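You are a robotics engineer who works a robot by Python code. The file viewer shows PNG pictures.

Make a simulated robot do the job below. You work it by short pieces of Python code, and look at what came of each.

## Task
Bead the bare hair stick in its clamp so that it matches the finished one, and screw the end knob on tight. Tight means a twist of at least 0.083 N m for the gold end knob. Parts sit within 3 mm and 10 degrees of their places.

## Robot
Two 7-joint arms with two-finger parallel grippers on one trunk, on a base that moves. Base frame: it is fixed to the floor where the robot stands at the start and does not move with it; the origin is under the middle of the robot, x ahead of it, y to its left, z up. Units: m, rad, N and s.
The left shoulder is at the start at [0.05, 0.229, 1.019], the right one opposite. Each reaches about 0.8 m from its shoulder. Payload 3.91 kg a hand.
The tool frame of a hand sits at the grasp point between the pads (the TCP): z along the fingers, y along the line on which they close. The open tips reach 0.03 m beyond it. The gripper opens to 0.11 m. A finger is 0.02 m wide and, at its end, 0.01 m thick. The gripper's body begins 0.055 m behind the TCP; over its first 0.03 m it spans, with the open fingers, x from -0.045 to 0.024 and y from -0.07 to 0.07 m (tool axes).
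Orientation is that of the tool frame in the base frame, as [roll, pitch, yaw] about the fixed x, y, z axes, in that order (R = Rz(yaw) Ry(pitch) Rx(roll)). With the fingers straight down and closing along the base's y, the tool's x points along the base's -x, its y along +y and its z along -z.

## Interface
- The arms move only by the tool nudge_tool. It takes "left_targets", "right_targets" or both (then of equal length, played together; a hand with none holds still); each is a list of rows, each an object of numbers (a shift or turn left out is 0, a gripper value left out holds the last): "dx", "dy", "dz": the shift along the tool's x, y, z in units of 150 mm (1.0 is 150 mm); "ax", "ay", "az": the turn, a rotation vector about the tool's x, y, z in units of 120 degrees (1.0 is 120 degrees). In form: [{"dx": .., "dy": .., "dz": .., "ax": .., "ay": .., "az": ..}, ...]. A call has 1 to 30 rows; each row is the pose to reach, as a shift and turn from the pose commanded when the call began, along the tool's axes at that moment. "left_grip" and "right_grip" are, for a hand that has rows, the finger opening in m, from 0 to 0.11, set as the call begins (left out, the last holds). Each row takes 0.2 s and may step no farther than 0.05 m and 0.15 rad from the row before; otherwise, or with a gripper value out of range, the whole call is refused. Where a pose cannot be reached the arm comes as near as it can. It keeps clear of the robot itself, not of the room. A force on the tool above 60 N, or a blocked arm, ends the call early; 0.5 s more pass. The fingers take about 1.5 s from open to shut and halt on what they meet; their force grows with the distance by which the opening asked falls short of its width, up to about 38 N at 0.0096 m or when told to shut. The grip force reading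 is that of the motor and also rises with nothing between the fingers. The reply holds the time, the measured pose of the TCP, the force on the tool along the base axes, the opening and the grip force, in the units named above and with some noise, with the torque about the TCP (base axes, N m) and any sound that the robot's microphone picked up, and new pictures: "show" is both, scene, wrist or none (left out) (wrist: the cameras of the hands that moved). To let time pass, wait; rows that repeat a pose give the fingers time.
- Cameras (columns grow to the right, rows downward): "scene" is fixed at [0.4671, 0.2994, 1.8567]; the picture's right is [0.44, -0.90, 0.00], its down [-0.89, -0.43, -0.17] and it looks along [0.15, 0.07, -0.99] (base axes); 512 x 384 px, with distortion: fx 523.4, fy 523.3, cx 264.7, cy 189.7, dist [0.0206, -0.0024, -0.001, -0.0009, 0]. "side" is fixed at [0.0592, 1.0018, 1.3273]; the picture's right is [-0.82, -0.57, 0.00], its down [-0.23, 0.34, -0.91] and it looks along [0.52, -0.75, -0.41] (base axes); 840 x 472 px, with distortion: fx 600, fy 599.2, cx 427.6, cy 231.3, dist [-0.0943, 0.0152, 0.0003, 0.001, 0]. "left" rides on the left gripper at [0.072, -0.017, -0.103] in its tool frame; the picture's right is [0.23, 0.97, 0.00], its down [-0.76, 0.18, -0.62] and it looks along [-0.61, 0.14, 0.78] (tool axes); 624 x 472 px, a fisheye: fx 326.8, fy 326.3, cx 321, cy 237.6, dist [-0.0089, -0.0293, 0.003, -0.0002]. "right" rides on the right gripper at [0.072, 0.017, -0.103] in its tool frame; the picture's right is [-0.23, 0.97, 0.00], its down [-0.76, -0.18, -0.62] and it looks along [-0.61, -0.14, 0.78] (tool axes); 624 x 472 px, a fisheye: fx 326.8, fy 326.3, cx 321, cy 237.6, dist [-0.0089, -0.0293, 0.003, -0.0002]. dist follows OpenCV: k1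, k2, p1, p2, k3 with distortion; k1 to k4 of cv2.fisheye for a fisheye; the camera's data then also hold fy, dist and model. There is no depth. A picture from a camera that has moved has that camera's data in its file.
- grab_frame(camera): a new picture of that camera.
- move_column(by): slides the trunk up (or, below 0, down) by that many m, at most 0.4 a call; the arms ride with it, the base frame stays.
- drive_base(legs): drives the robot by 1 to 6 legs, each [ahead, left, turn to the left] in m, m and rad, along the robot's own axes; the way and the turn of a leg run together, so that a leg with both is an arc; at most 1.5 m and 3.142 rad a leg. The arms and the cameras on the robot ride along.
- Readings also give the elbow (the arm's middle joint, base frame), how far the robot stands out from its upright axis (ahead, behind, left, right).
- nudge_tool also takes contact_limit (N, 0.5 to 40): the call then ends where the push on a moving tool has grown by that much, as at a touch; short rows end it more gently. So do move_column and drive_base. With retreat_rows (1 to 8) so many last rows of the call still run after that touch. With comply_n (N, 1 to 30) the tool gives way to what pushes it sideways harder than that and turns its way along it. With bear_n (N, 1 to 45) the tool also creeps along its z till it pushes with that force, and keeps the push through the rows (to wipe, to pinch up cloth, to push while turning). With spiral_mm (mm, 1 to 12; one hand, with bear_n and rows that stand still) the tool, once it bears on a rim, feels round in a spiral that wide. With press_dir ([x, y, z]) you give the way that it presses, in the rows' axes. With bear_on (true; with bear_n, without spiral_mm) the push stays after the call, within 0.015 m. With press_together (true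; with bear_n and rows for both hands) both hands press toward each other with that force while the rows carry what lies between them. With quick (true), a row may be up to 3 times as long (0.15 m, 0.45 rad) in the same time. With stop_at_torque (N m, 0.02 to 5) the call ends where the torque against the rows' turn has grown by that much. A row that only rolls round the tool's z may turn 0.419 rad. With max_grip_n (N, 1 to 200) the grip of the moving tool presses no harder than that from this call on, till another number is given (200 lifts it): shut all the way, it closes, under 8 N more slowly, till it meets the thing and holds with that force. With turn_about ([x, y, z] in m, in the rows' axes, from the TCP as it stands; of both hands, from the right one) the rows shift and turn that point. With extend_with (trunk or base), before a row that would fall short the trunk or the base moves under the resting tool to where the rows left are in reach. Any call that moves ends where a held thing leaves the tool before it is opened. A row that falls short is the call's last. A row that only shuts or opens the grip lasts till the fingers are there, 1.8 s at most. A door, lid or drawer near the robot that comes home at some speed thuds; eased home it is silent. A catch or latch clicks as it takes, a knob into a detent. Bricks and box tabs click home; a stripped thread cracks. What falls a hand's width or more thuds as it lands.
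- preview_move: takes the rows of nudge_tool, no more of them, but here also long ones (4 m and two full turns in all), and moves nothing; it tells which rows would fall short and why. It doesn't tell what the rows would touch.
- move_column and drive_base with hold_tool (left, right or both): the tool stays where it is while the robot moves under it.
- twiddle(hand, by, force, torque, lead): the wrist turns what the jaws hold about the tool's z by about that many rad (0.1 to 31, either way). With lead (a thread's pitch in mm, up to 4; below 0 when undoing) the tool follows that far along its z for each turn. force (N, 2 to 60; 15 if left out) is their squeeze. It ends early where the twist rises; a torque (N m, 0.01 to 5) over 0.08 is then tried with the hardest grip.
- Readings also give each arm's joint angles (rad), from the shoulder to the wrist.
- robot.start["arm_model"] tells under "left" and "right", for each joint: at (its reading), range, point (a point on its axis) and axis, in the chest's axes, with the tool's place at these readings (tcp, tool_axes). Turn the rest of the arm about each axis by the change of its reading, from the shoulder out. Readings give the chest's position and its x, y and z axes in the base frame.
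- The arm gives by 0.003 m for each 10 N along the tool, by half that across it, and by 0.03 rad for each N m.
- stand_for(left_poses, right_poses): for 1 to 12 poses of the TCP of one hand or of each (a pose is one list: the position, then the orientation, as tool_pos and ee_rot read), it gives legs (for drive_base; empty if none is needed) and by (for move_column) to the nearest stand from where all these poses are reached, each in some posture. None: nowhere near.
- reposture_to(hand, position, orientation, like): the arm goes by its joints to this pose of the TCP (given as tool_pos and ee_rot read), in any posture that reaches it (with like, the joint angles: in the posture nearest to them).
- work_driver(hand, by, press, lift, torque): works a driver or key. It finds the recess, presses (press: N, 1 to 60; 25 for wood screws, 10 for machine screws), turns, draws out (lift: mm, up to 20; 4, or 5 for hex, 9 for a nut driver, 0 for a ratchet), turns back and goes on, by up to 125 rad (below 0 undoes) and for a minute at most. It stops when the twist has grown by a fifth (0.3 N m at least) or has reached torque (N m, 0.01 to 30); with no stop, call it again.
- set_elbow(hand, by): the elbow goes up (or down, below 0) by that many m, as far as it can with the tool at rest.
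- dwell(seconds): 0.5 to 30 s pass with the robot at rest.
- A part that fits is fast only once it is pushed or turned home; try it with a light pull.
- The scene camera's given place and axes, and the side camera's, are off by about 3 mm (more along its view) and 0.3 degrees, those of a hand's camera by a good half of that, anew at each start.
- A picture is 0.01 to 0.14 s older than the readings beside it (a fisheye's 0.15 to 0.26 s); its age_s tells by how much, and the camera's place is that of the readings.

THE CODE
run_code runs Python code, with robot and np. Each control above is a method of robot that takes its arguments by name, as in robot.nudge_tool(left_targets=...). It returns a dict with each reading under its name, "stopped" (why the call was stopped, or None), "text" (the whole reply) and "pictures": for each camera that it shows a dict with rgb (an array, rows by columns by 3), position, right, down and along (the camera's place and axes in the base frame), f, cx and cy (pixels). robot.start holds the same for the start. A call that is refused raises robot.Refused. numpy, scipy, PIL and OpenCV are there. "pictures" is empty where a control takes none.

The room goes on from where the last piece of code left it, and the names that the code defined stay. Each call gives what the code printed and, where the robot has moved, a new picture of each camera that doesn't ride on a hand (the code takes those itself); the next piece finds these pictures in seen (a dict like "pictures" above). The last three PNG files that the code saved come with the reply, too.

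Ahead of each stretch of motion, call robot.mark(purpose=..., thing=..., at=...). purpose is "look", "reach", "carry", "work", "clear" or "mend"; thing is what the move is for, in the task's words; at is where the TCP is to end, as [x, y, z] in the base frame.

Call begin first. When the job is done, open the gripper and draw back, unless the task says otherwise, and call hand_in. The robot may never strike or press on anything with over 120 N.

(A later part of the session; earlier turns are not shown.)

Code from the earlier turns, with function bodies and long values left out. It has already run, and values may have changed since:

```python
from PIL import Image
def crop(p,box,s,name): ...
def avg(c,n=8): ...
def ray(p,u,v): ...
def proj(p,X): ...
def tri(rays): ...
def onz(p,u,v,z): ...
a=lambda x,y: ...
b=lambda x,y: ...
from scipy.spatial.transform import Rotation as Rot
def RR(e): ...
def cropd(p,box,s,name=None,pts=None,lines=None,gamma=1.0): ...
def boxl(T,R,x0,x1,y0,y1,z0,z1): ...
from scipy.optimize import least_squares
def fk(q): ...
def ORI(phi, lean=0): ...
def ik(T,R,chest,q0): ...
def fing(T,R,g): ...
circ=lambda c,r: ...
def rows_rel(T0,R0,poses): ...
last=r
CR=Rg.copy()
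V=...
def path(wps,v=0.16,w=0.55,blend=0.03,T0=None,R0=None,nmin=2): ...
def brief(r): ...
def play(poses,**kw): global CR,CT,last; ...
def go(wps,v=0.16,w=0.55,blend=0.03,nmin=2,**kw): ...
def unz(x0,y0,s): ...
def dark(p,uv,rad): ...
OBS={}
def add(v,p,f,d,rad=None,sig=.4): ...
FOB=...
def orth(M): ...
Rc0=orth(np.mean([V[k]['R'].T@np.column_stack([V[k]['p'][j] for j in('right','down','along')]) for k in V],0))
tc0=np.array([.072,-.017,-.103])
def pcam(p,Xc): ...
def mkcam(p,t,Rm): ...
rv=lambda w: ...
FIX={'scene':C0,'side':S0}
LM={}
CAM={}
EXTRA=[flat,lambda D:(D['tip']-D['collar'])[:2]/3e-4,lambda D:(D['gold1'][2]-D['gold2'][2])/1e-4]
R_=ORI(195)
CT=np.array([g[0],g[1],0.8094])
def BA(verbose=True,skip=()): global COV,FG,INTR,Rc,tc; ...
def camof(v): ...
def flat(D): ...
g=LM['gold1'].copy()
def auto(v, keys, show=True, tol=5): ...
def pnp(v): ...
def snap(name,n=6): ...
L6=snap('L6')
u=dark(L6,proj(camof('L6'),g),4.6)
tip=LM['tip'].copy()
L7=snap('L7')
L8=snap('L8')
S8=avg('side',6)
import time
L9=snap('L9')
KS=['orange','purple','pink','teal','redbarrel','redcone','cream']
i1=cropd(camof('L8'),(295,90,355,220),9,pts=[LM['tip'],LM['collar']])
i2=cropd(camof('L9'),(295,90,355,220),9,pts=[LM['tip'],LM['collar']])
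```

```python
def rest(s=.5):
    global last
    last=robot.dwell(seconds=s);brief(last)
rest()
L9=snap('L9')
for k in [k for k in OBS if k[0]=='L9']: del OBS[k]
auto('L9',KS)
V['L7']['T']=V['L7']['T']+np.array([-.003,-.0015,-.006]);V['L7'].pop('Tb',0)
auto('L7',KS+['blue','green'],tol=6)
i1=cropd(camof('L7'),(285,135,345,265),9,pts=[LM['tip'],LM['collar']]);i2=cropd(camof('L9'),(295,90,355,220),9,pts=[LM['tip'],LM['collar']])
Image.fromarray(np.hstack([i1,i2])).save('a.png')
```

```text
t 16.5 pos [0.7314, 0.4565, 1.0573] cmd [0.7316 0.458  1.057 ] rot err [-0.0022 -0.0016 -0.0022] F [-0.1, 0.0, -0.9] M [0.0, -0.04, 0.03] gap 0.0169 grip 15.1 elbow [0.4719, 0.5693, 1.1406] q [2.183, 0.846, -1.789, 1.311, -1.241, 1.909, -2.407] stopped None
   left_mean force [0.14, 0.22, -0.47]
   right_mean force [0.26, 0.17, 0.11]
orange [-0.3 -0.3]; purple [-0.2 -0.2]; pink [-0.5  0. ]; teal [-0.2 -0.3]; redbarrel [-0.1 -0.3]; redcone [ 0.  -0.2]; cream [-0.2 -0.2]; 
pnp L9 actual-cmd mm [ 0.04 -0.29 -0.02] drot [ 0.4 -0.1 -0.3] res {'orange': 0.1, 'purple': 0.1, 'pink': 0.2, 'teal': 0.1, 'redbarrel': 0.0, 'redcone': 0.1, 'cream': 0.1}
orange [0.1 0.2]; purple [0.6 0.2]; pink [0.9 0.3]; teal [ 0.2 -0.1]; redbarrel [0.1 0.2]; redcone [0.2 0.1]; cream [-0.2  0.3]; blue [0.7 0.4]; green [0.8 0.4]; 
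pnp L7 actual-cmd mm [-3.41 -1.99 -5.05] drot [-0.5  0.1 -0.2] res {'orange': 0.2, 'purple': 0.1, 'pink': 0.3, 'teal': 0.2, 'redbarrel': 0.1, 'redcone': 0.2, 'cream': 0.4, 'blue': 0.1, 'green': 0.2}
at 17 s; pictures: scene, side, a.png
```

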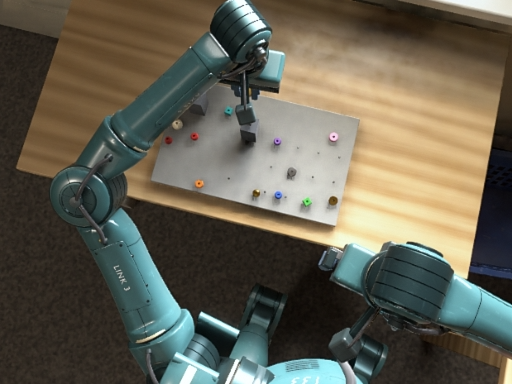

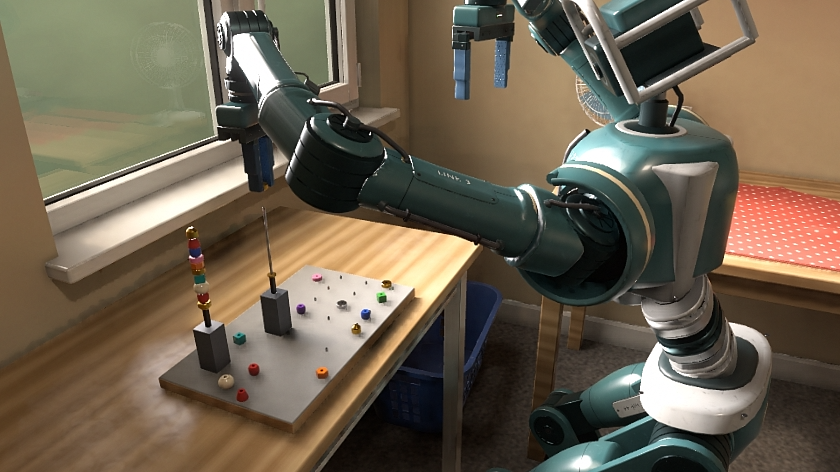

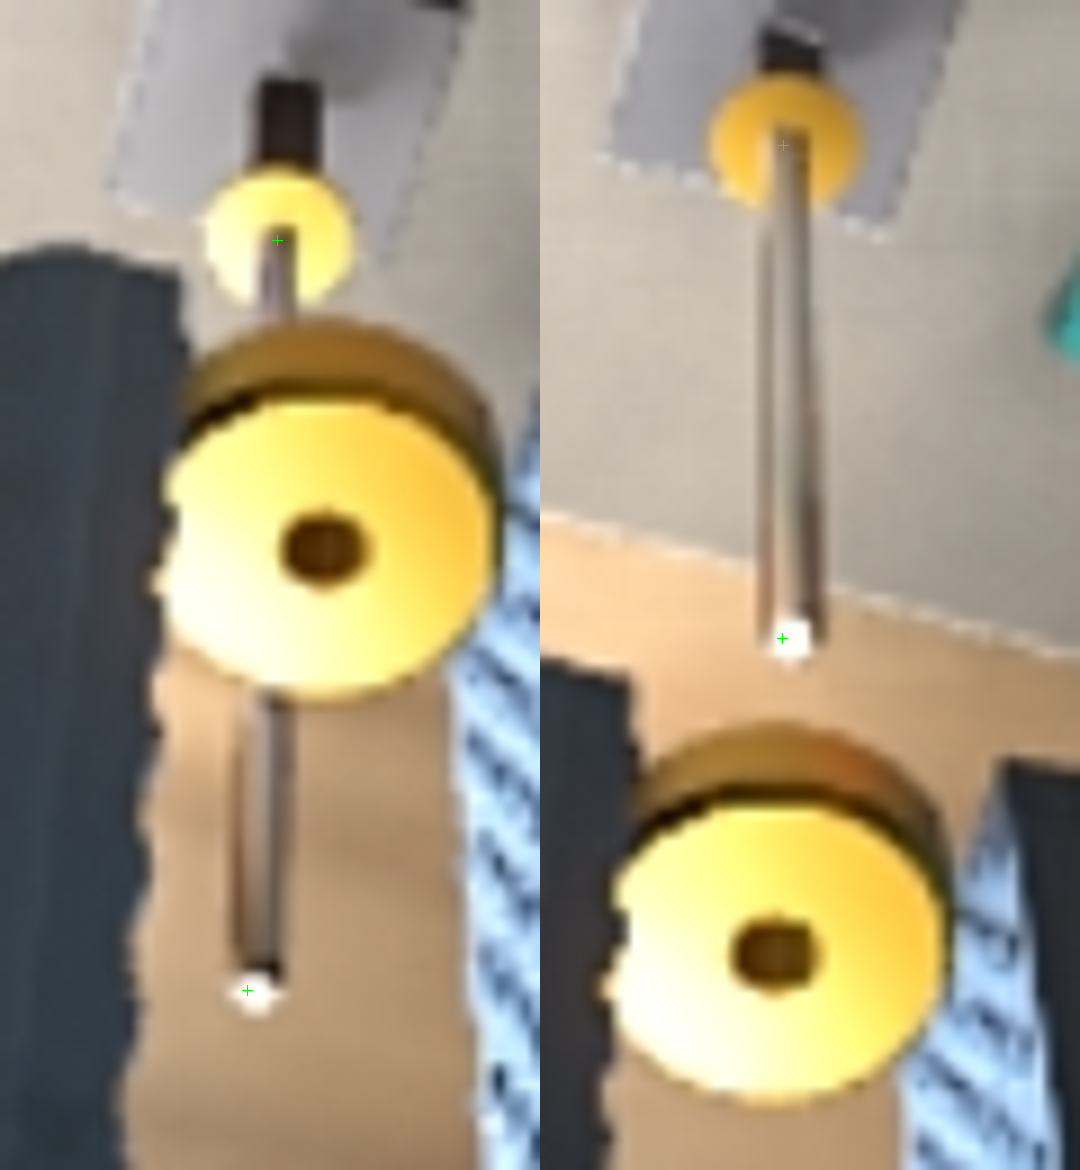

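```python
import inspect
add('L7',L7,unz(285,135,9),dict(tip=(255,992),collar=(279,239)),None,.25)
add('L8',L8,unz(295,90,9),dict(tip=(251,686),collar=(245,177)),None,.25)
add('L9',L9,unz(295,90,9),dict(tip=(251,638),collar=(246,143)),None,.25)
auto('L7',['orange','blue','green']);
OBS[('L6','gold1')]=(np.array([320.65,195.55]),.4)
for v in ('L3','L4','L7','L8'): V[v]['sg']=3.
V['L6']['sg']=V['L9']['sg']=.3
def BA(verbose=True,skip=(),only=None):
    global Rc,tc,FG,COV,INTR
    vs=[v for v in V if any(k[0]==v for k in OBS) and (only is None or v in only)];ls=sorted({k[1] for k in OBS})
    ls=[l for l in ls if sum(k[1]==l and (k[0] in vs or k[0] in FIX) for k in OBS)>1 and l not in skip]
    for l in ls:
        if l not in LM: LM[l]=tri([ray(CAM.get(v) or FIX.get(v) or camof(v),*OBS[(v,k)][0]) for v,k in OBS if k==l])[0]
    nv=len(vs);B=24;o=B+6*nv
    per={v:[(ls.index(k),*OBS[(vv,k)]) for vv,k in OBS if vv==v and k in ls] for v in vs+list(FIX)}
    per={v:(np.array([e[0] for e in E]),np.array([e[1] for e in E]),np.array([e[2] for e in E])) for v,E in per.items()}
    def intr(p,x):
        q=dict(p);q['f']=326.8*(1+x[21]);q['fy']=326.3*(1+x[21]);q['cx']=321+x[22]*1e3;q['cy']=237.6+x[23]*1e3;return q
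    def unpack(x):
        x=x*1e-3;tc=tc0+x[:3];Rc=rv(x[3:6])@Rc0;cams={};tool={}
        for i,v in enumerate(FIX):
            p=FIX[v];cams[v]=(p,p['position']+x[6+6*i:9+6*i],rv(x[9+6*i:12+6*i])@orth(np.column_stack([p['right'],p['down'],p['along']])))
        for i,v in enumerate(vs):
            T=V[v]['T']+x[B+6*i:B+3+6*i];R=rv(x[B+3+6*i:B+6+6*i])@V[v]['R'];tool[v]=(T,R);cams[v]=(intr(V[v]['p'],x),T+R@tc,R@Rc)
        return tc,Rc,cams,tool,x[o:].reshape(-1,3),(.01+x[18],.03+x[19],x[20])
    sg=np.r_[[1.5]*3,[3]*3,([3]*3+[5]*3)*2,.5,.5,.7,2,.5,.5,np.ravel([[V[v].get('sg',.5)]*3+[1.]*3 for v in vs])]
    def f(x):
        tc,Rc,cams,tool,X,fg=unpack(x);res=[x[:o]/sg]
        for v,(p,t,Rm) in cams.items():
            i,u,s=per[v];e=(pcam(p,(X[i]-t)@Rm)-u)/s[:,None];e=e/(1+(e**2).sum(1,keepdims=True)/4)**.25;res.append(e.ravel())
        res.append(((pcam(cams['L1'][0],(np.array([[a_*fg[0],b_*(g/2+fg[2]),fg[1]] for a_,b_,g,u in FOB])-tc)@Rc)-np.array([e[3] for e in FOB]))/.4).ravel())
        D=dict(zip(ls,X));D['tool']=tool
        for fn in EXTRA: res.append(np.atleast_1d(fn(D)))
        return np.concatenate(res)
    s=least_squares(f,np.r_[np.zeros(o),np.ravel([LM[l] for l in ls])*1e3],method='lm',ftol=1e-6)
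    tc,Rc,cams,tool,X,FG=unpack(s.x);COV=np.linalg.inv(s.jac.T@s.jac);sd=np.sqrt(np.diag(COV))
    INTR={k:cams['L1'][0][k] for k in('f','fy','cx','cy')}
    for l,xx in zip(ls,X): LM[l]=xx
    for v,c in cams.items(): CAM[v]=mkcam(*c)
    for v in vs: V[v]['Tb'],V[v]['Rb']=tool[v]
    print('cost',2*s.cost,len(s.fun)-len(s.x),'mount',s.x[:6].round(2),'sd',sd[:6].round(2),'finger',np.array(FG),'intr',s.x[21:24],'fixed',s.x[6:18].round(1))
    for v in per:
        i,u,sg_=per[v];e=np.atleast_2d(proj(CAM[v],X[i]))-u
        bad=[(ls[j],ee.round(1)) for j,ee,ss in zip(i,e,sg_) if np.linalg.norm(ee)>2.5*ss]
        if verbose or bad: print(v,'rms',np.sqrt((e**2).mean()).round(2),bad,s.x[B+6*vs.index(v):B+6+6*vs.index(v)].round(2) if v in vs else '')
    if verbose:
        for j,l in enumerate(ls): print(l,LM[l],sd[o+3*j:o+3*j+3].round(2))
EXTRA[1]=lambda D:(D['tip']-D['collar'])[:2]/1e-4
for q,k in (((168,-1),None),): pass
OBS[('side','knob')]=(unz(285,265,10)(712,600),1.0)
BA()
def intool(v,X): return V[v]['Rb'].T@(X-V[v]['Tb'])
bt=intool('L6',LM['gold1']);print('bead top in tool',bt,'now',V['L9']['Tb']+V['L9']['Rb']@bt,'tip',LM['tip'],dark(L9,(320.6,195.5),4.6))
```

```text
orange [-0.1 -0.2]; blue [0.1 0. ]; green [0.2 0.1]; 
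pnp L7 actual-cmd mm [-3.27 -2.34 -5.06] drot [ 0.5  0.5 -0.2] res {'orange': 0.3, 'purple': 0.0, 'pink': 0.2, 'teal': 0.2, 'redbarrel': 0.2, 'redcone': 0.1, 'cream': 0.5, 'blue': 0.0, 'green': 0.1, 'tip': 0.3, 'collar': 0.2}
cost 87.67217558050119 228 mount [ 1.16 -0.21  0.08  0.    3.25 -0.23] sd [0.31 0.2  0.55 1.41 1.62 1.44] finger [0.0097 0.0296 0.0009] intr [ 0.3695 -0.0081  0.0584] fixed [ 0.1  0.3  0.1 -3.2 -0.7 -3.1 -0.9  0.1 -0.2 -0.3  1.7  0.4]
L1 rms 0.25 [('redcone', array([0., 1.]))] [-0.47 -0.52 -0.14 -0.35  0.56 -0.62]
L2 rms 0.36 [('knob', array([-0.2,  1.3]))] [ 0.26  0.36 -0.53 -0.64 -0.1   1.78]
L3 rms 0.18 [] [ 0.88  0.41 -0.25 -0.24 -0.35 -0.78]
L4 rms 0.32 [('bc1', array([0.5, 1.3]))] [-0.56  0.08 -0.36  0.62  0.23 -0.18]
L5 rms 0.1 [] [-0.22  0.3   0.01  0.33  0.26 -0.16]
L6 rms 0.08 [] [ 0.01 -0.09  0.29 -0.05  0.04  0.35]
L7 rms 0.1 [] [-0.24 -0.76  0.98 -0.03 -0.13 -0.13]
L8 rms 0.08 [] [-2.47 -1.38 -0.44  0.01  0.14 -0.27]
L9 rms 0.07 [] [ 0.17  0.05 -0.05  0.6  -0.2  -0.14]
scene rms 0.16 [] 
side rms 0.23 [] 
bc1 [0.5497 0.6017 0.7783] [0.51 0.62 0.71]
bc2 [0.6306 0.2143 0.7788] [0.83 0.85 1.04]
bc3 [0.8613 0.2621 0.7788] [1.14 0.9  1.05]
bc4 [0.7792 0.6511 0.7794] [1.19 0.85 0.97]
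blue [0.6365 0.3475 0.7934] [0.39 0.34 0.84]
cA0 [0.7198 0.4399 0.7796] [0.83 0.41 0.99]
cA1 [0.7156 0.4392 0.8539] [3.09 0.99 4.03]
cA2 [0.7096 0.4688 0.8526] [2.33 1.19 3.19]
cB0 [0.7246 0.5647 0.7798] [0.96 0.96 1.17]
cB3 [0.7179 0.5936 0.7794] [0.94 1.02 1.15]
collar [0.7313 0.4582 0.883 ] [0.42 0.29 0.96]
cream [0.6803 0.6044 0.7973] [0.44 0.47 0.7 ]
gold1 [0.6661 0.429  0.7879] [0.43 0.29 0.81]
gold2 [0.6757 0.24   0.7879] [0.66 0.59 0.81]
green [0.6495 0.2881 0.7938] [0.42 0.42 0.72]
knob [0.6204 0.3905 0.7935] [0.48 0.28 2.2 ]
orange [0.5868 0.5057 0.7897] [0.34 0.36 0.63]
pink [0.8004 0.2954 0.7869] [0.56 0.42 0.74]
purple [0.7385 0.3982 0.7938] [0.46 0.3  0.73]
redbarrel [0.6724 0.5601 0.7936] [0.39 0.4  0.62]
redcone [0.6424 0.6075 0.7926] [0.42 0.46 0.63]
silver [0.6942 0.3431 0.787 ] [1.07 0.61 1.6 ]
teal [0.7536 0.5196 0.7942] [0.47 0.39 0.8 ]
tip [0.7313 0.4582 0.9977] [0.42 0.28 0.73]
bead top in tool [-0.0004  0.      0.0226] now [0.7321 0.4576 1.0344] tip [0.7313 0.4582 0.9977] [320.5488 195.5833]
at 17 s; pictures: none, as the robot has not moved
```

```python
tip=LM['tip'].copy()
xy=CT[:2]+(tip-(V['L9']['Tb']+V['L9']['Rb']@bt))[:2];print(xy)
zc=tip[2]+0.0313
robot.mark(purpose="carry",thing="gold disc bead",at=[float(xy[0]),float(xy[1]),0.953])
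zs=[zc+.016,zc+.006,zc+.003,zc+.0015,zc,zc-.0015,zc-.003,zc-.005,zc-.008,zc-.012]
r=play([(np.array([*xy,z]),R_) for z in zs],contact_limit=4)
L10=snap('L10')
cropd(camof('L10'),(255,120,385,240),8,'a.png',pts=[LM['tip']])
```

```text
[0.7308 0.4586]
t 19.4 pos [0.7316, 0.4585, 1.0178] cmd [0.7308 0.4586 1.017 ] rot err [-0.0028  0.0003 -0.0022] F [0.2, -0.1, -0.7] M [0.02, 0.01, 0.03] gap 0.0169 grip 15.2 elbow [0.4692, 0.5801, 1.1216] q [2.124, 0.902, -1.796, 1.407, -1.269, 1.834, -2.377] stopped None
   left joints allow a turn about the tool's z of [0.524, -5.411]
at 19 s; pictures: scene, side, a.png
```

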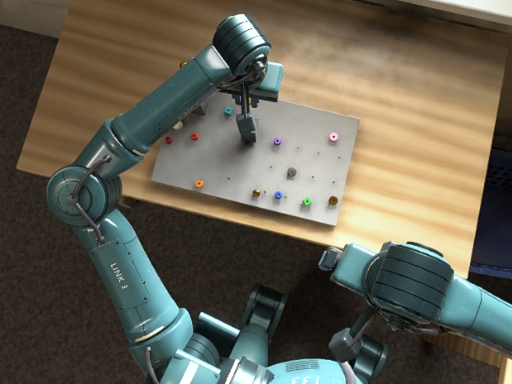

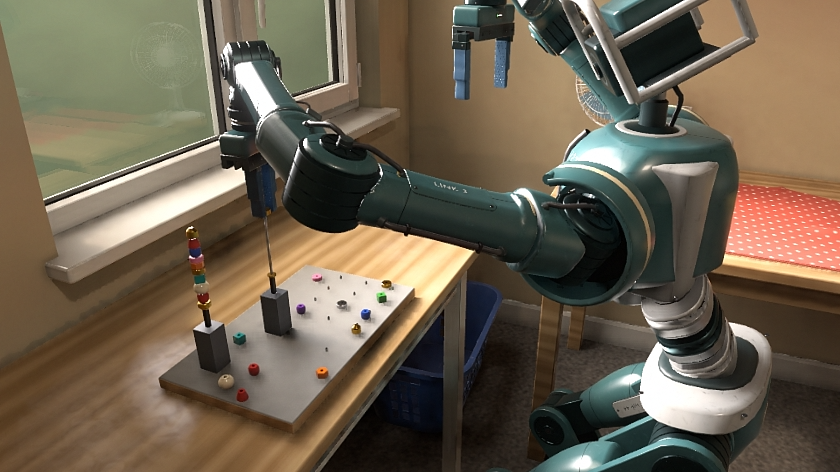

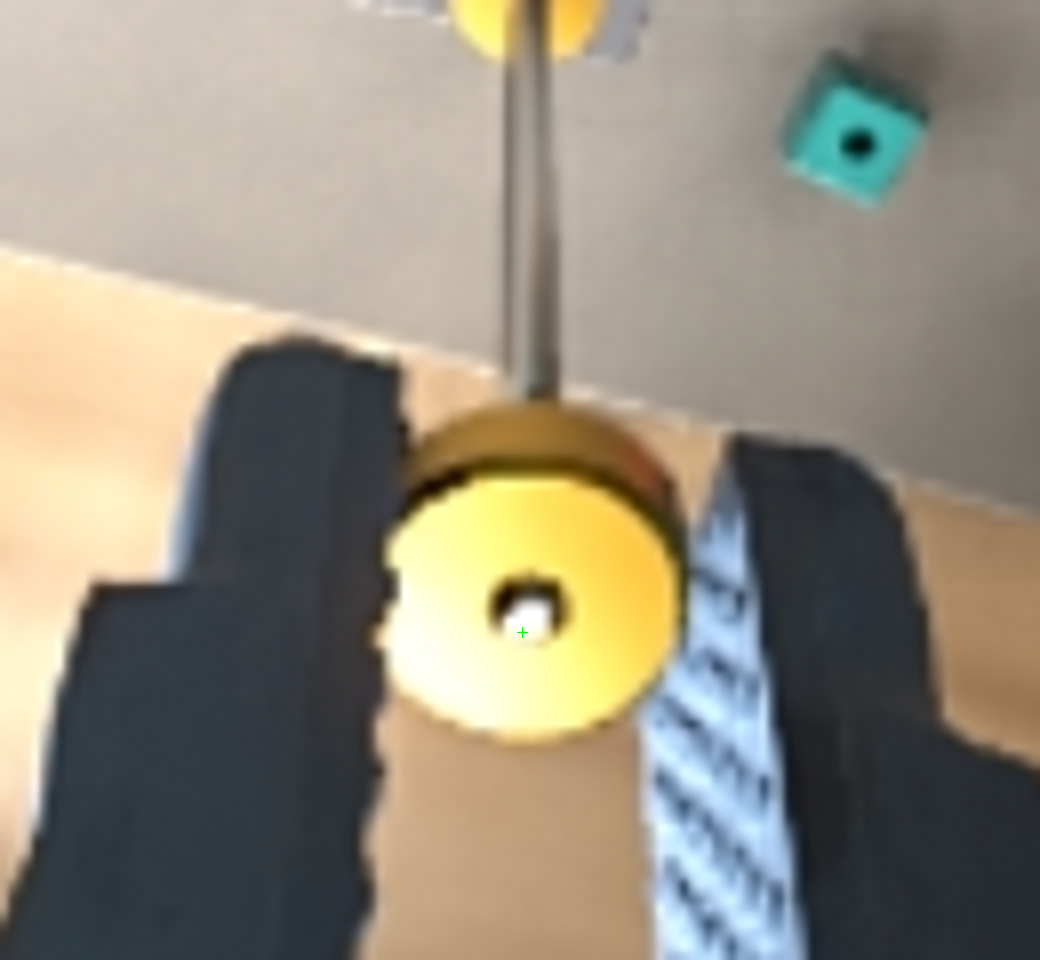

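```python
fk_=tri([ray(CAM['L8'],*unz(160,0,4)(1249,1014)),ray(CAM['L1'],*unz(295,185,9)(988,982)),ray(CAM['side'],*b(188,168)),ray(CAM['scene'],*a(222,80))]);print(fk_);FS=fk_[0]
stack_top=0.883
def obst():
    O=[];N=[]
    for z in np.arange(.85,1.008,.002): O.append([FS[0],FS[1],z,.011 if .88<z<.97 else (.0085 if z>.9 else .005)]);N.append('fin')
    for z in np.arange(.85,.997,.002): O.append([tip[0],tip[1],z,.011 if .88<z<stack_top-.008 else (.002 if z>.885 else .005)]);N.append('bare')
    Rb=rv([0,0,.206])
    for c in (FS,tip):
        for x in (-.015,0,.015):
            for y in (-.015,0,.015):
                for z in np.arange(.785,.856,.01): O.append([*(c[:2]+(Rb@[x,y,0])[:2]),z,0]);N.append('clamp')
    return np.array(O),np.array(N)
def clear(poses,gap=.032):
    O,N=obst();best={}
    BX={'f1':(-.01,.01,gap/2,gap/2+.016,-.055,.03),'f2':(-.01,.01,-gap/2-.016,-gap/2,-.055,.03),'body':(-.024,.024,-.07,.07,-.105,-.055),'mid':(-.045,0,-.028,.028,-.11,-.055),'cam':(.06,.1,-.037,.0,-.135,-.088),'stalk':(.03,.08,-.027,.005,-.15,-.105)}
    for T,R in poses:
        Q=(O[:,:3]-T)@R;D={}
        for k,bx in BX.items():
            l=np.array(bx[::2]);h=np.array(bx[1::2]);D[k]=np.linalg.norm(np.maximum(np.maximum(l-Q,Q-h),0),axis=1)-O[:,3]
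        D['wrist']=np.hypot(np.maximum(np.hypot(Q[:,0],Q[:,1])-.045,0),np.maximum(np.maximum(-.225-Q[:,2],Q[:,2]+.105),0))-O[:,3]
        for k,d in D.items():
            i=d.argmin()
            if k not in best or d[i]*1e3<best[k][0]: best[k]=(round(float(d[i])*1e3,1),str(N[i]))
    return best
def dense(poses):
    out=[]
    for (T0,R0),(T1,R1) in zip(poses,poses[1:]):
        for s in np.linspace(0,1,6): out.append((T0+(T1-T0)*s,R0@rv(Rot.from_matrix(R0.T@R1).as_rotvec()*s)))
    return out
r=go([([*xy,0.955],R_)],v=.025,contact_limit=5)
if not r['stopped']:
    robot.mark(purpose="clear",thing="gold disc bead",at=(CT+R_[:,0]*.07).tolist())
    play([(CT,CR)],left_grip=.032)
    stack_top=.8915
    g=LM['redbarrel'].copy()
    ps=path([(CT+R_[:,0]*.08,R_),([g[0]-.012,g[1]-.01,.885],R_),([g[0],g[1],.84],R_)])
    c=clear(dense([(CT,CR)]+ps));print(c)
    if min(x[0] for x in c.values())>7:
        robot.mark(purpose="reach",thing="red barrel bead",at=[float(g[0]),float(g[1]),.811])
        play(ps);rest()
        M1=snap('M1');auto('M1',['orange','redbarrel','redcone','cream','blue'])
        cropd(camof('M1'),(0,0,624,340),2.25,'a.png',pts=list(LM.values()))
cropd(avg('side'),(170,190,320,340),6,'b.png')
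```

```text
(array([0.7366, 0.581 , 0.9993]), [0.29, 0.06, 0.01, 0.33])
t 22.8 pos [0.7303, 0.4588, 0.9555] cmd [0.7308 0.4586 0.955 ] rot err [-0.0022 -0.0016 -0.0022] F [0.5, -0.2, 0.3] M [0.01, -0.02, 0.0] gap 0.0169 grip 15.1 elbow [0.4642, 0.5935, 1.1016] q [2.042, 0.963, -1.848, 1.517, -1.312, 1.698, -2.351] stopped None
   left joints allow a turn about the tool's z of [0.524, -5.411]
t 23.4 pos [0.7303, 0.4587, 0.9554] cmd [0.7308 0.4586 0.955 ] rot err [-0.0022 -0.0016 -0.0022] F [-0.2, -0.3, 0.5] M [0.0, 0.01, 0.02] gap 0.0319 grip 0.0 elbow [0.4642, 0.5935, 1.1016] q [2.042, 0.963, -1.848, 1.517, -1.312, 1.698, -2.351] stopped None
   left_mean force [0.32, -0.15, -0.18]
   right_mean force [0.13, -0.17, 0.0]
   left joints allow a turn about the tool's z of [0.524, -5.411]
{'f1': (14.5, 'bare'), 'f2': (13.5, 'bare'), 'body': (12.0, 'bare'), 'mid': (11.5, 'fin'), 'cam': (74.5, 'bare'), 'stalk': (68.9, 'bare'), 'wrist': (11.5, 'fin')}
t 25.9 pos [0.6718, 0.5595, 0.8404] cmd [0.6724 0.5601 0.84  ] rot err [-0.0028  0.0003 -0.0022] F [1.1, 0.1, -1.1] M [-0.01, 0.02, 0.0] gap 0.0319 grip 0.1 elbow [0.3842, 0.6478, 1.0429] q [1.904, 1.314, -1.937, 1.684, -1.492, 1.518, -2.531] stopped None
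   left joints allow a turn about the tool's z of [0.349, -5.411]
t 26.4 pos [0.6717, 0.5596, 0.8404] cmd [0.6724 0.5601 0.84  ] rot err [-0.0022 -0.0016 -0.0022] F [-0.2, 0.9, -1.1] M [0.05, 0.04, -0.01] gap 0.0319 grip 0.0 elbow [0.3842, 0.6478, 1.0429] q [1.904, 1.314, -1.937, 1.684, -1.492, 1.518, -2.531] stopped None
   left_mean force [0.25, 0.41, 0.46]
   right_mean force [0.33, 0.35, -0.1]
code12:10: RuntimeWarning: invalid value encountered in divide
  uv=uv+np.array([(wgt*X).sum(),(wgt*Y).sum()])/wgt.sum()
orange [nan nan]; redbarrel [ 0.5 -0.1]; redcone [ 0.6 -0.2]; cream [-7.2  5.7]; blue [ 0.1 -0.9]; 
pnp M1 actual-cmd mm [ 0.08 -0.29 -0.05] drot [-0.  -0.   0.8] res {'redbarrel': 0.1, 'redcone': 0.0, 'blue': 0.3}
at 26 s; pictures: scene, side, a.png, b.png
```

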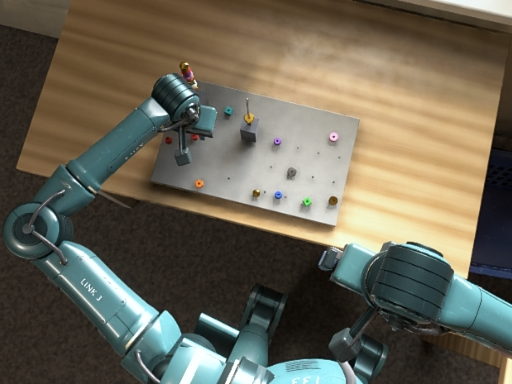

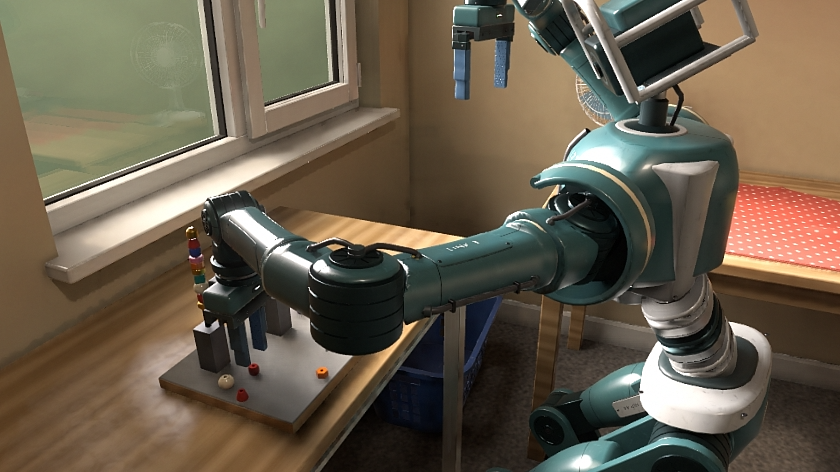

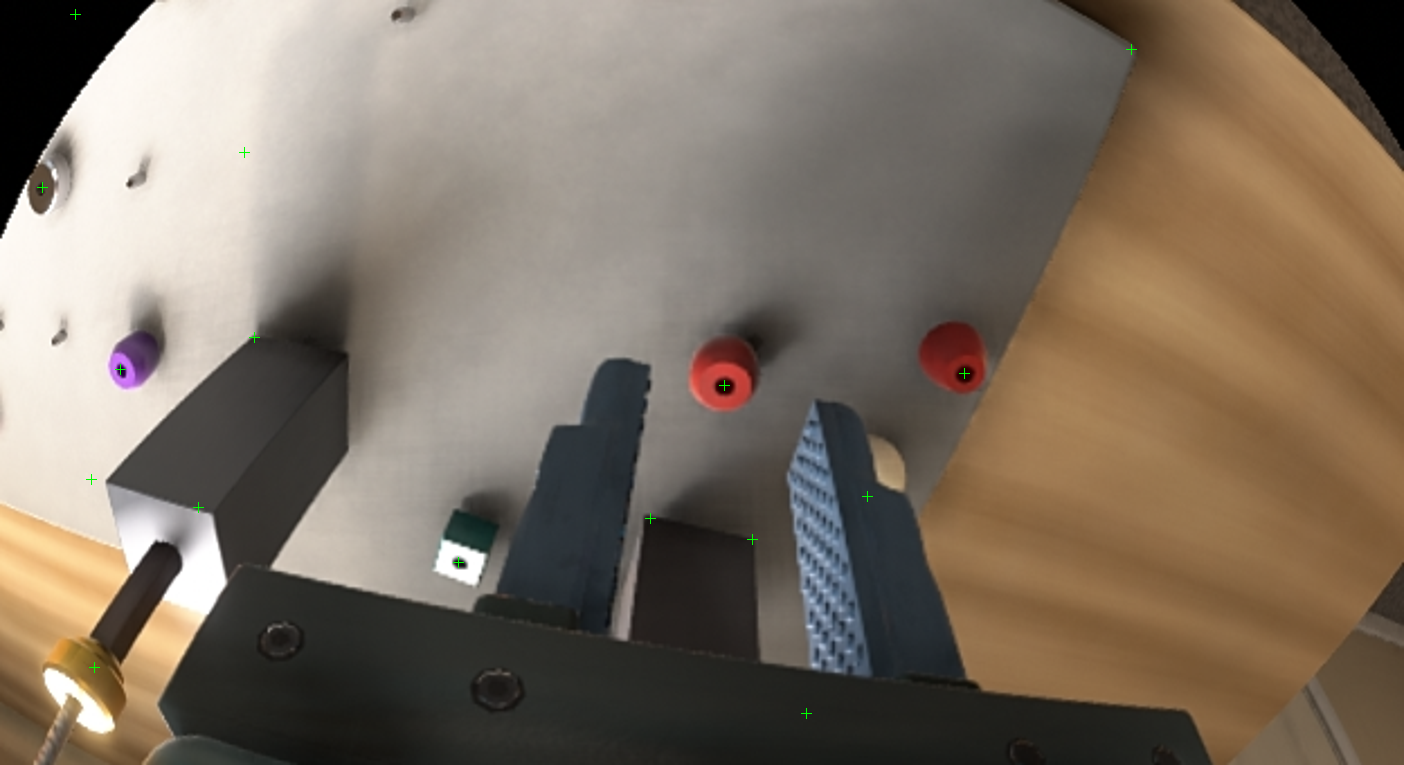

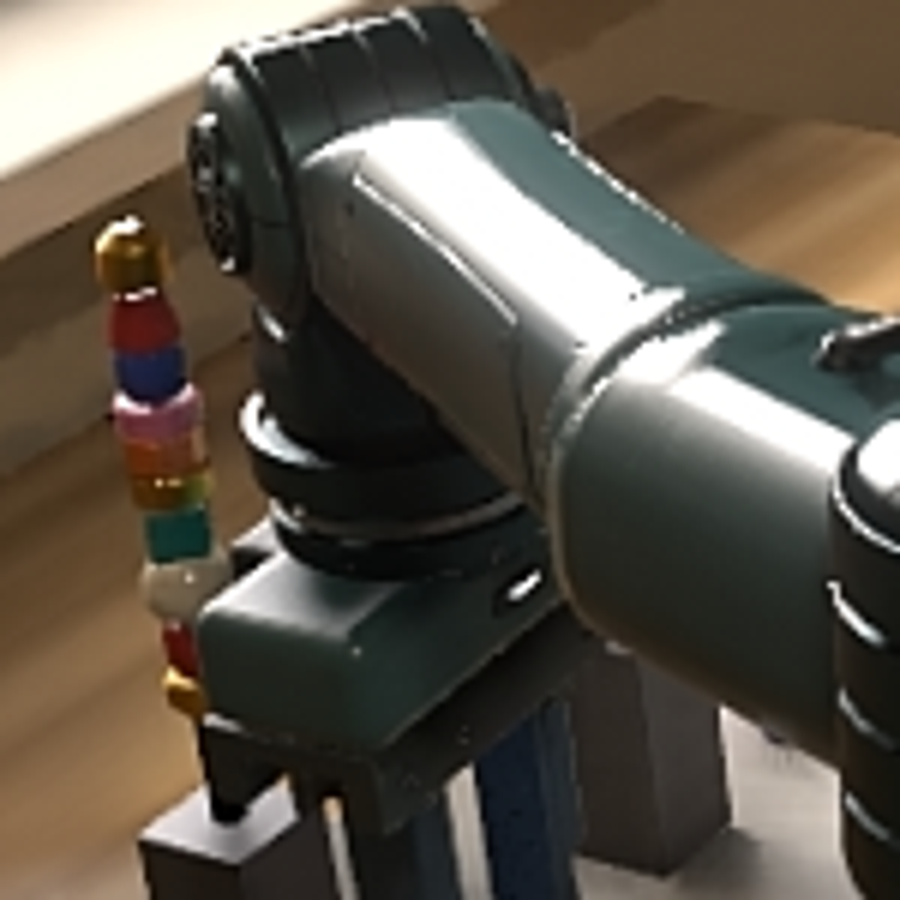

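```python
OBS.pop(('M1','blue'),None);auto('M1',['purple','teal'])
ZB=0.7793
def bright(p,uv,rad):
    q=dict(p);m=255-p['rgb'].min(2);q['rgb']=np.dstack([m]*3);return dark(q,uv,rad)
HB={}
def grip(v,key,others):
    play([(CT,CR)],left_grip=0.0,max_grip_n=18)
    p=snap(v);auto(v,others);c=camof(v);g=LM[key]
    u=dark(p,proj(c,g),4.8);top=onz(c,*u,g[2]);print('hole px',u,'moved mm',(top-g)*1e3)
    HB.update(key=key,u=u,top=intool(v,top),bot=intool(v,np.array([top[0],top[1],ZB])),h=g[2]-ZB);print(HB)
    return cropd(c,(270,140,370,240),6,pts=[top],gamma=.8)
def hover(v,others,usetip=True):
    rest();p=snap(v);auto(v,others);c=camof(v)
    if usetip:
        u0=proj(c,tip);u=bright(p,u0,2.4);print('tip px off',u-u0)
        if np.linalg.norm(u-u0)<1.5: OBS[(v,'tip')]=(u,.25);pnp(v);c=camof(v)
    u=dark(p,HB['u'],4.8);print('hole px change',u-HB['u'])
    bot=V[v]['Tb']+V[v]['Rb']@HB['bot'];top=V[v]['Tb']+V[v]['Rb']@HB['top']
    HB['corr']=tip-bot;print('bottom to tip mm',HB['corr']*1e3,'top-bot',(top-bot)*1e3)
    return cropd(c,(270,140,370,240),6,pts=[tip,top],gamma=.8)
def over(R,h=.027): return tip+[0,0,h]-R@HB['bot']+OFF
OFF=np.array([-.0001,.0004,0])
g=LM['redbarrel'].copy()
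go([([g[0],g[1]+.0002,0.8115],R_)],v=.07,left_grip=.026)
i1=grip('M2','redbarrel',['purple','redcone'])
if last['left_finger_gap']>.011:
    robot.mark(purpose="carry",thing="red barrel bead",at=[float(tip[0]),float(tip[1]),0.955])
    H=over(R_)
    ps=path([([g[0],g[1],.85],R_),([g[0]-.006,g[1]-.02,.93],R_),([.675,.495,1.06],R_),(H,R_)])
    c=clear(dense([(CT,CR)]+ps),.014);print(c);assert min(x[0] for x in c.values())>7
    play(ps)
    i2=hover('M3',['orange','purple','pink','teal','redcone','cream'])
    Image.fromarray(np.hstack([i1,i2])).save('a.png')
```

```text
purple [0.1 0.4]; teal [0.3 0.1]; 
pnp M1 actual-cmd mm [-0.03 -0.38  0.08] drot [ 0.1 -0.  -0.2] res {'redbarrel': 0.0, 'redcone': 0.1, 'purple': 0.1, 'teal': 0.1}
t 27.7 pos [0.6711, 0.5613, 0.8113] cmd [0.6724 0.5603 0.8115] rot err [-0.0022 -0.0016 -0.0022] F [0.3, -0.2, -0.5] M [-0.01, -0.02, 0.0] gap 0.0275 grip 0.1 elbow [0.3868, 0.6457, 1.0394] q [1.845, 1.314, -1.953, 1.686, -1.515, 1.443, -2.529] stopped None
   left joints allow a turn about the tool's z of [0.349, -5.411]
t 29.2 pos [0.671, 0.5614, 0.8112] cmd [0.6724 0.5603 0.8115] rot err [-0.0022 -0.0016 -0.0022] F [0.1, 0.5, 0.0] M [0.0, 0.02, 0.03] gap 0.0141 grip 18.7 elbow [0.3868, 0.6457, 1.0394] q [1.845, 1.314, -1.953, 1.686, -1.515, 1.443, -2.529] stopped None
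   left_mean force [-0.05, -0.33, -0.07]
   right_mean force [0.01, -0.06, -0.21]
   left joints allow a turn about the tool's z of [0.349, -5.411]
purple [1.3 0. ]; redcone [1.5 0.6]; 
pnp M2 actual-cmd mm [-0.4  -0.55  0.14] drot [-0.4 -0.2  0.1] res {'purple': 0.1, 'redcone': 0.1}
hole px [320.2908 200.7696] moved mm [-0.0775 -0.4613  0.    ]
{'key': 'redbarrel', 'u': array([320.2908, 200.7696]), 'top': array([-0.0003, -0.0001,  0.0181]), 'bot': array([-0.0003, -0.0001,  0.0323]), 'h': np.float64(0.014263454398125153)}
{'f1': (29.9, 'bare'), 'f2': (29.4, 'bare'), 'body': (25.1, 'bare'), 'mid': (11.4, 'fin'), 'cam': (107.4, 'clamp'), 'stalk': (86.4, 'fin'), 'wrist': (11.5, 'fin')}
t 32.2 pos [0.7306, 0.4578, 1.0564] cmd [0.731  0.4587 1.057 ] rot err [-0.0022 -0.0016 -0.0022] F [0.1, 0.5, 0.0] M [0.02, 0.01, -0.01] gap 0.0141 grip 18.4 elbow [0.4699, 0.5691, 1.1484] q [2.215, 0.845, -1.84, 1.314, -1.216, 1.888, -2.414] stopped None
   left joints allow a turn about the tool's z of [0.524, -5.585]
t 32.7 pos [0.7306, 0.458, 1.056] cmd [0.731  0.4587 1.057 ] rot err [-0.0022 -0.0016 -0.0022] F [-0.2, -0.5, 0.1] M [0.0, 0.02, 0.01] gap 0.0141 grip 18.3 elbow [0.4699, 0.5691, 1.1484] q [2.213, 0.846, -1.84, 1.314, -1.216, 1.887, -2.416] stopped None
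   left_mean force [-0.12, -0.21, -0.28]
   right_mean force [-0.01, 0.27, 0.0]
orange [ 0.2 -0.6]; purple [ 0.3 -0.5]; pink [ 0.3 -0.6]; teal [-0.  -0.6]; redcone [ 0.2 -0.2]; cream [ 0.1 -0.5]; 
pnp M3 actual-cmd mm [ 0.31 -0.15 -0.14] drot [ 0.  -0.5  0.2] res {'orange': 0.2, 'purple': 0.1, 'pink': 0.1, 'teal': 0.2, 'redcone': 0.2, 'cream': 0.1}
tip px off [0.1509 0.1622]
pnp M3 actual-cmd mm [ 0.29 -0.25 -0.18] drot [ 0.2 -0.6  0.2] res {'orange': 0.2, 'purple': 0.1, 'pink': 0.1, 'teal': 0.2, 'redcone': 0.2, 'cream': 0.1, 'tip': 0.1}
hole px change [0.1744 0.2225]
bottom to tip mm [ -0.2591  -0.0859 -26.8231] top-bot [-0.0062 -0.009  14.2635]
at 33 s; pictures: scene, side, a.png
```

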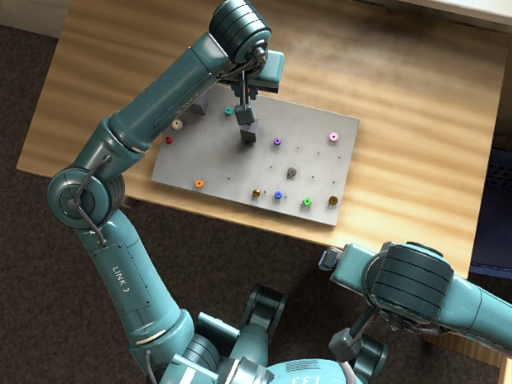

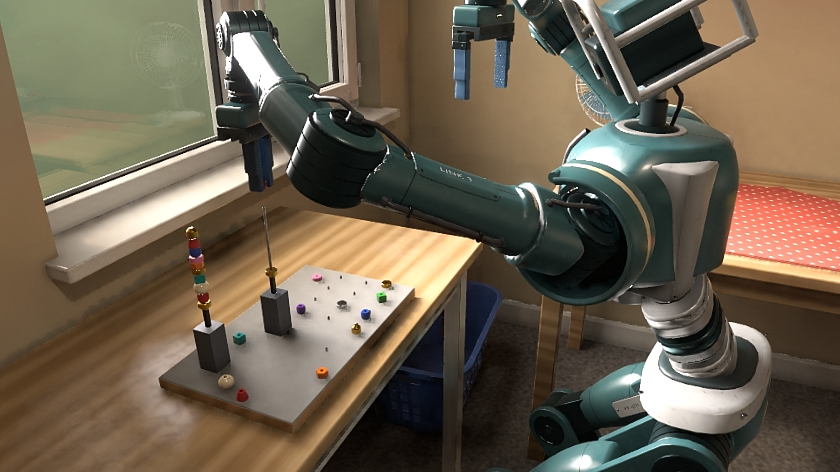

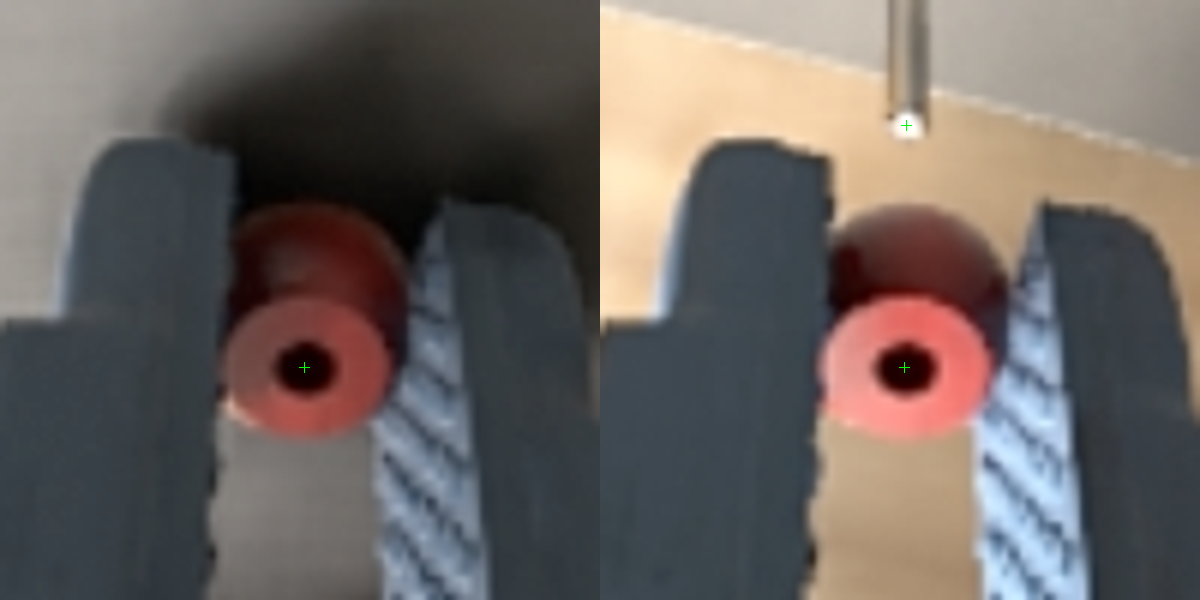

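```python
def thread(name,depth=None):
    # depth: how far the bead's underside goes below the tip
    global stack_top
    xy=CT[:2]+HB['corr'][:2];zc=CT[2]+HB['corr'][2]
    if depth is None: depth=min(HB['bot'][2]+.045,tip[2]-stack_top-.002)
    robot.mark(purpose="carry",thing=name,at=[float(xy[0]),float(xy[1]),float(zc-depth)])
    d=[-.016,-.006,-.003,-.001,.001,.003,.006];d=[x for x in d if x<depth-.002]
    n=max(1,int(np.ceil((depth-d[-1])/.0049)));d+=list(np.linspace(d[-1],depth,n+1)[1:])
    r=play([(np.array([*xy,zc-x]),CR) for x in d],contact_limit=4)
    if r['stopped']: CT[:2]=xy;print('stopped at depth',zc-CT[2])
    return not r['stopped']
def letgo(name,gap=.032):
    global stack_top
    robot.mark(purpose="clear",thing=name,at=CT.tolist())
    play([(CT,CR)],left_grip=gap);stack_top+=HB['h']
def safe(ps,gap=.032,m=7):
    c=clear(dense([(CT,CR)]+ps),gap);print(c);assert min(x[0] for x in c.values())>m,'too near'
    pv=robot.preview_move(left_targets=rows_rel(CT,CR,ps))['text'];assert 'every row' in pv,pv
    return ps
def back(R,d=.08):
    h=R[:,0].copy();h[2]=0;return CT+h/np.linalg.norm(h)*d
def gpose(key,R,tipz,hc=None):
    # TCP pose with the pad's centre line through the bead's middle and the tip centre tipz over the board
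    g=LM[key];hc=(g[2]-ZB)/2 if hc is None else hc
    c=np.array([g[0],g[1],ZB+hc]);return c-R[:,2]*(.03-(hc-tipz)/-R[2,2])+np.array([.0001,.0004,0])
Rk=ORI(188,-12);G=gpose('cream',Rk,.0035);print(G,clear([(G,Rk)],.036))
if thread("red barrel bead"):
    letgo("red barrel bead",.036)
    robot.mark(purpose="reach",thing="cream round bead",at=G.tolist())
    play(safe(path([(back(CR),R_),(G+[-.014,-.012,.07],Rk),(G+[0,0,.028],Rk)]),.036));rest()
    snap('N1');auto('N1',['redcone','cream','teal'])
    cropd(camof('N1'),(0,0,624,400),2.25,'a.png',pts=list(LM.values()))
```

```text
[0.6754 0.6041 0.8121] {'f1': (43.7, 'clamp'), 'f2': (25.5, 'clamp'), 'body': (33.5, 'clamp'), 'mid': (15.0, 'fin'), 'cam': (122.4, 'clamp'), 'stalk': (97.7, 'fin'), 'wrist': (30.1, 'fin')}
t 38.0 pos [0.7301, 0.4588, 0.9517] cmd [0.7307 0.4586 0.9529] rot err [-0.0022 -0.0016 -0.0022] F [0.3, 0.3, 0.4] M [0.0, -0.01, -0.01] gap 0.0141 grip 18.6 elbow [0.463, 0.5927, 1.1079] q [2.07, 0.958, -1.899, 1.52, -1.295, 1.67, -2.354] stopped None
   left joints allow a turn about the tool's z of [0.524, -5.411]
t 38.5 pos [0.7301, 0.4588, 0.9516] cmd [0.7307 0.4586 0.9529] rot err [-0.0022 -0.0016 -0.0022] F [0.5, -1.4, -0.2] M [0.02, 0.01, 0.0] gap 0.0365 grip 0.0 elbow [0.463, 0.5927, 1.1079] q [2.07, 0.958, -1.899, 1.52, -1.295, 1.67, -2.353] stopped None
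   left_mean force [0.19, 0.04, 0.06]
   right_mean force [0.02, -0.35, -0.08]
   left joints allow a turn about the tool's z of [0.524, -5.411]
{'f1': (16.5, 'bare'), 'f2': (15.5, 'bare'), 'body': (9.9, 'bare'), 'mid': (9.7, 'bare'), 'cam': (73.3, 'bare'), 'stalk': (67.0, 'bare'), 'wrist': (30.1, 'fin')}
t 41.4 pos [0.6758, 0.6033, 0.8398] cmd [0.6754 0.6041 0.8401] rot err [ 0.0001  0.0035 -0.0049] F [0.6, 0.5, -0.5] M [0.02, -0.02, 0.03] gap 0.0365 grip 0.1 elbow [0.3428, 0.6574, 1.0333] q [1.967, 1.459, -1.977, 1.731, -1.613, 1.361, -2.735] stopped None
   left joints allow a turn about the tool's z of [0.175, -5.585]
t 41.9 pos [0.6758, 0.6037, 0.8402] cmd [0.6754 0.6041 0.8401] rot err [-0.0008  0.0013 -0.0052] F [-0.2, 0.0, -0.4] M [-0.01, 0.0, 0.0] gap 0.0365 grip 0.1 elbow [0.3428, 0.6574, 1.0333] q [1.969, 1.459, -1.977, 1.731, -1.613, 1.363, -2.735] stopped None
   left_mean force [-0.07, 0.12, 0.2]
   right_mean force [0.05, -0.25, 0.01]
redcone [3.1 1.2]; cream [2.4 1.2]; teal [2.  0.1]; 
pnp N1 actual-cmd mm [ 0.11 -1.53  0.03] drot [-0.5 -0.3  0.4] res {'redcone': 0.3, 'cream': 0.4, 'teal': 0.4}
at 42 s; pictures: scene, side, a.png
```

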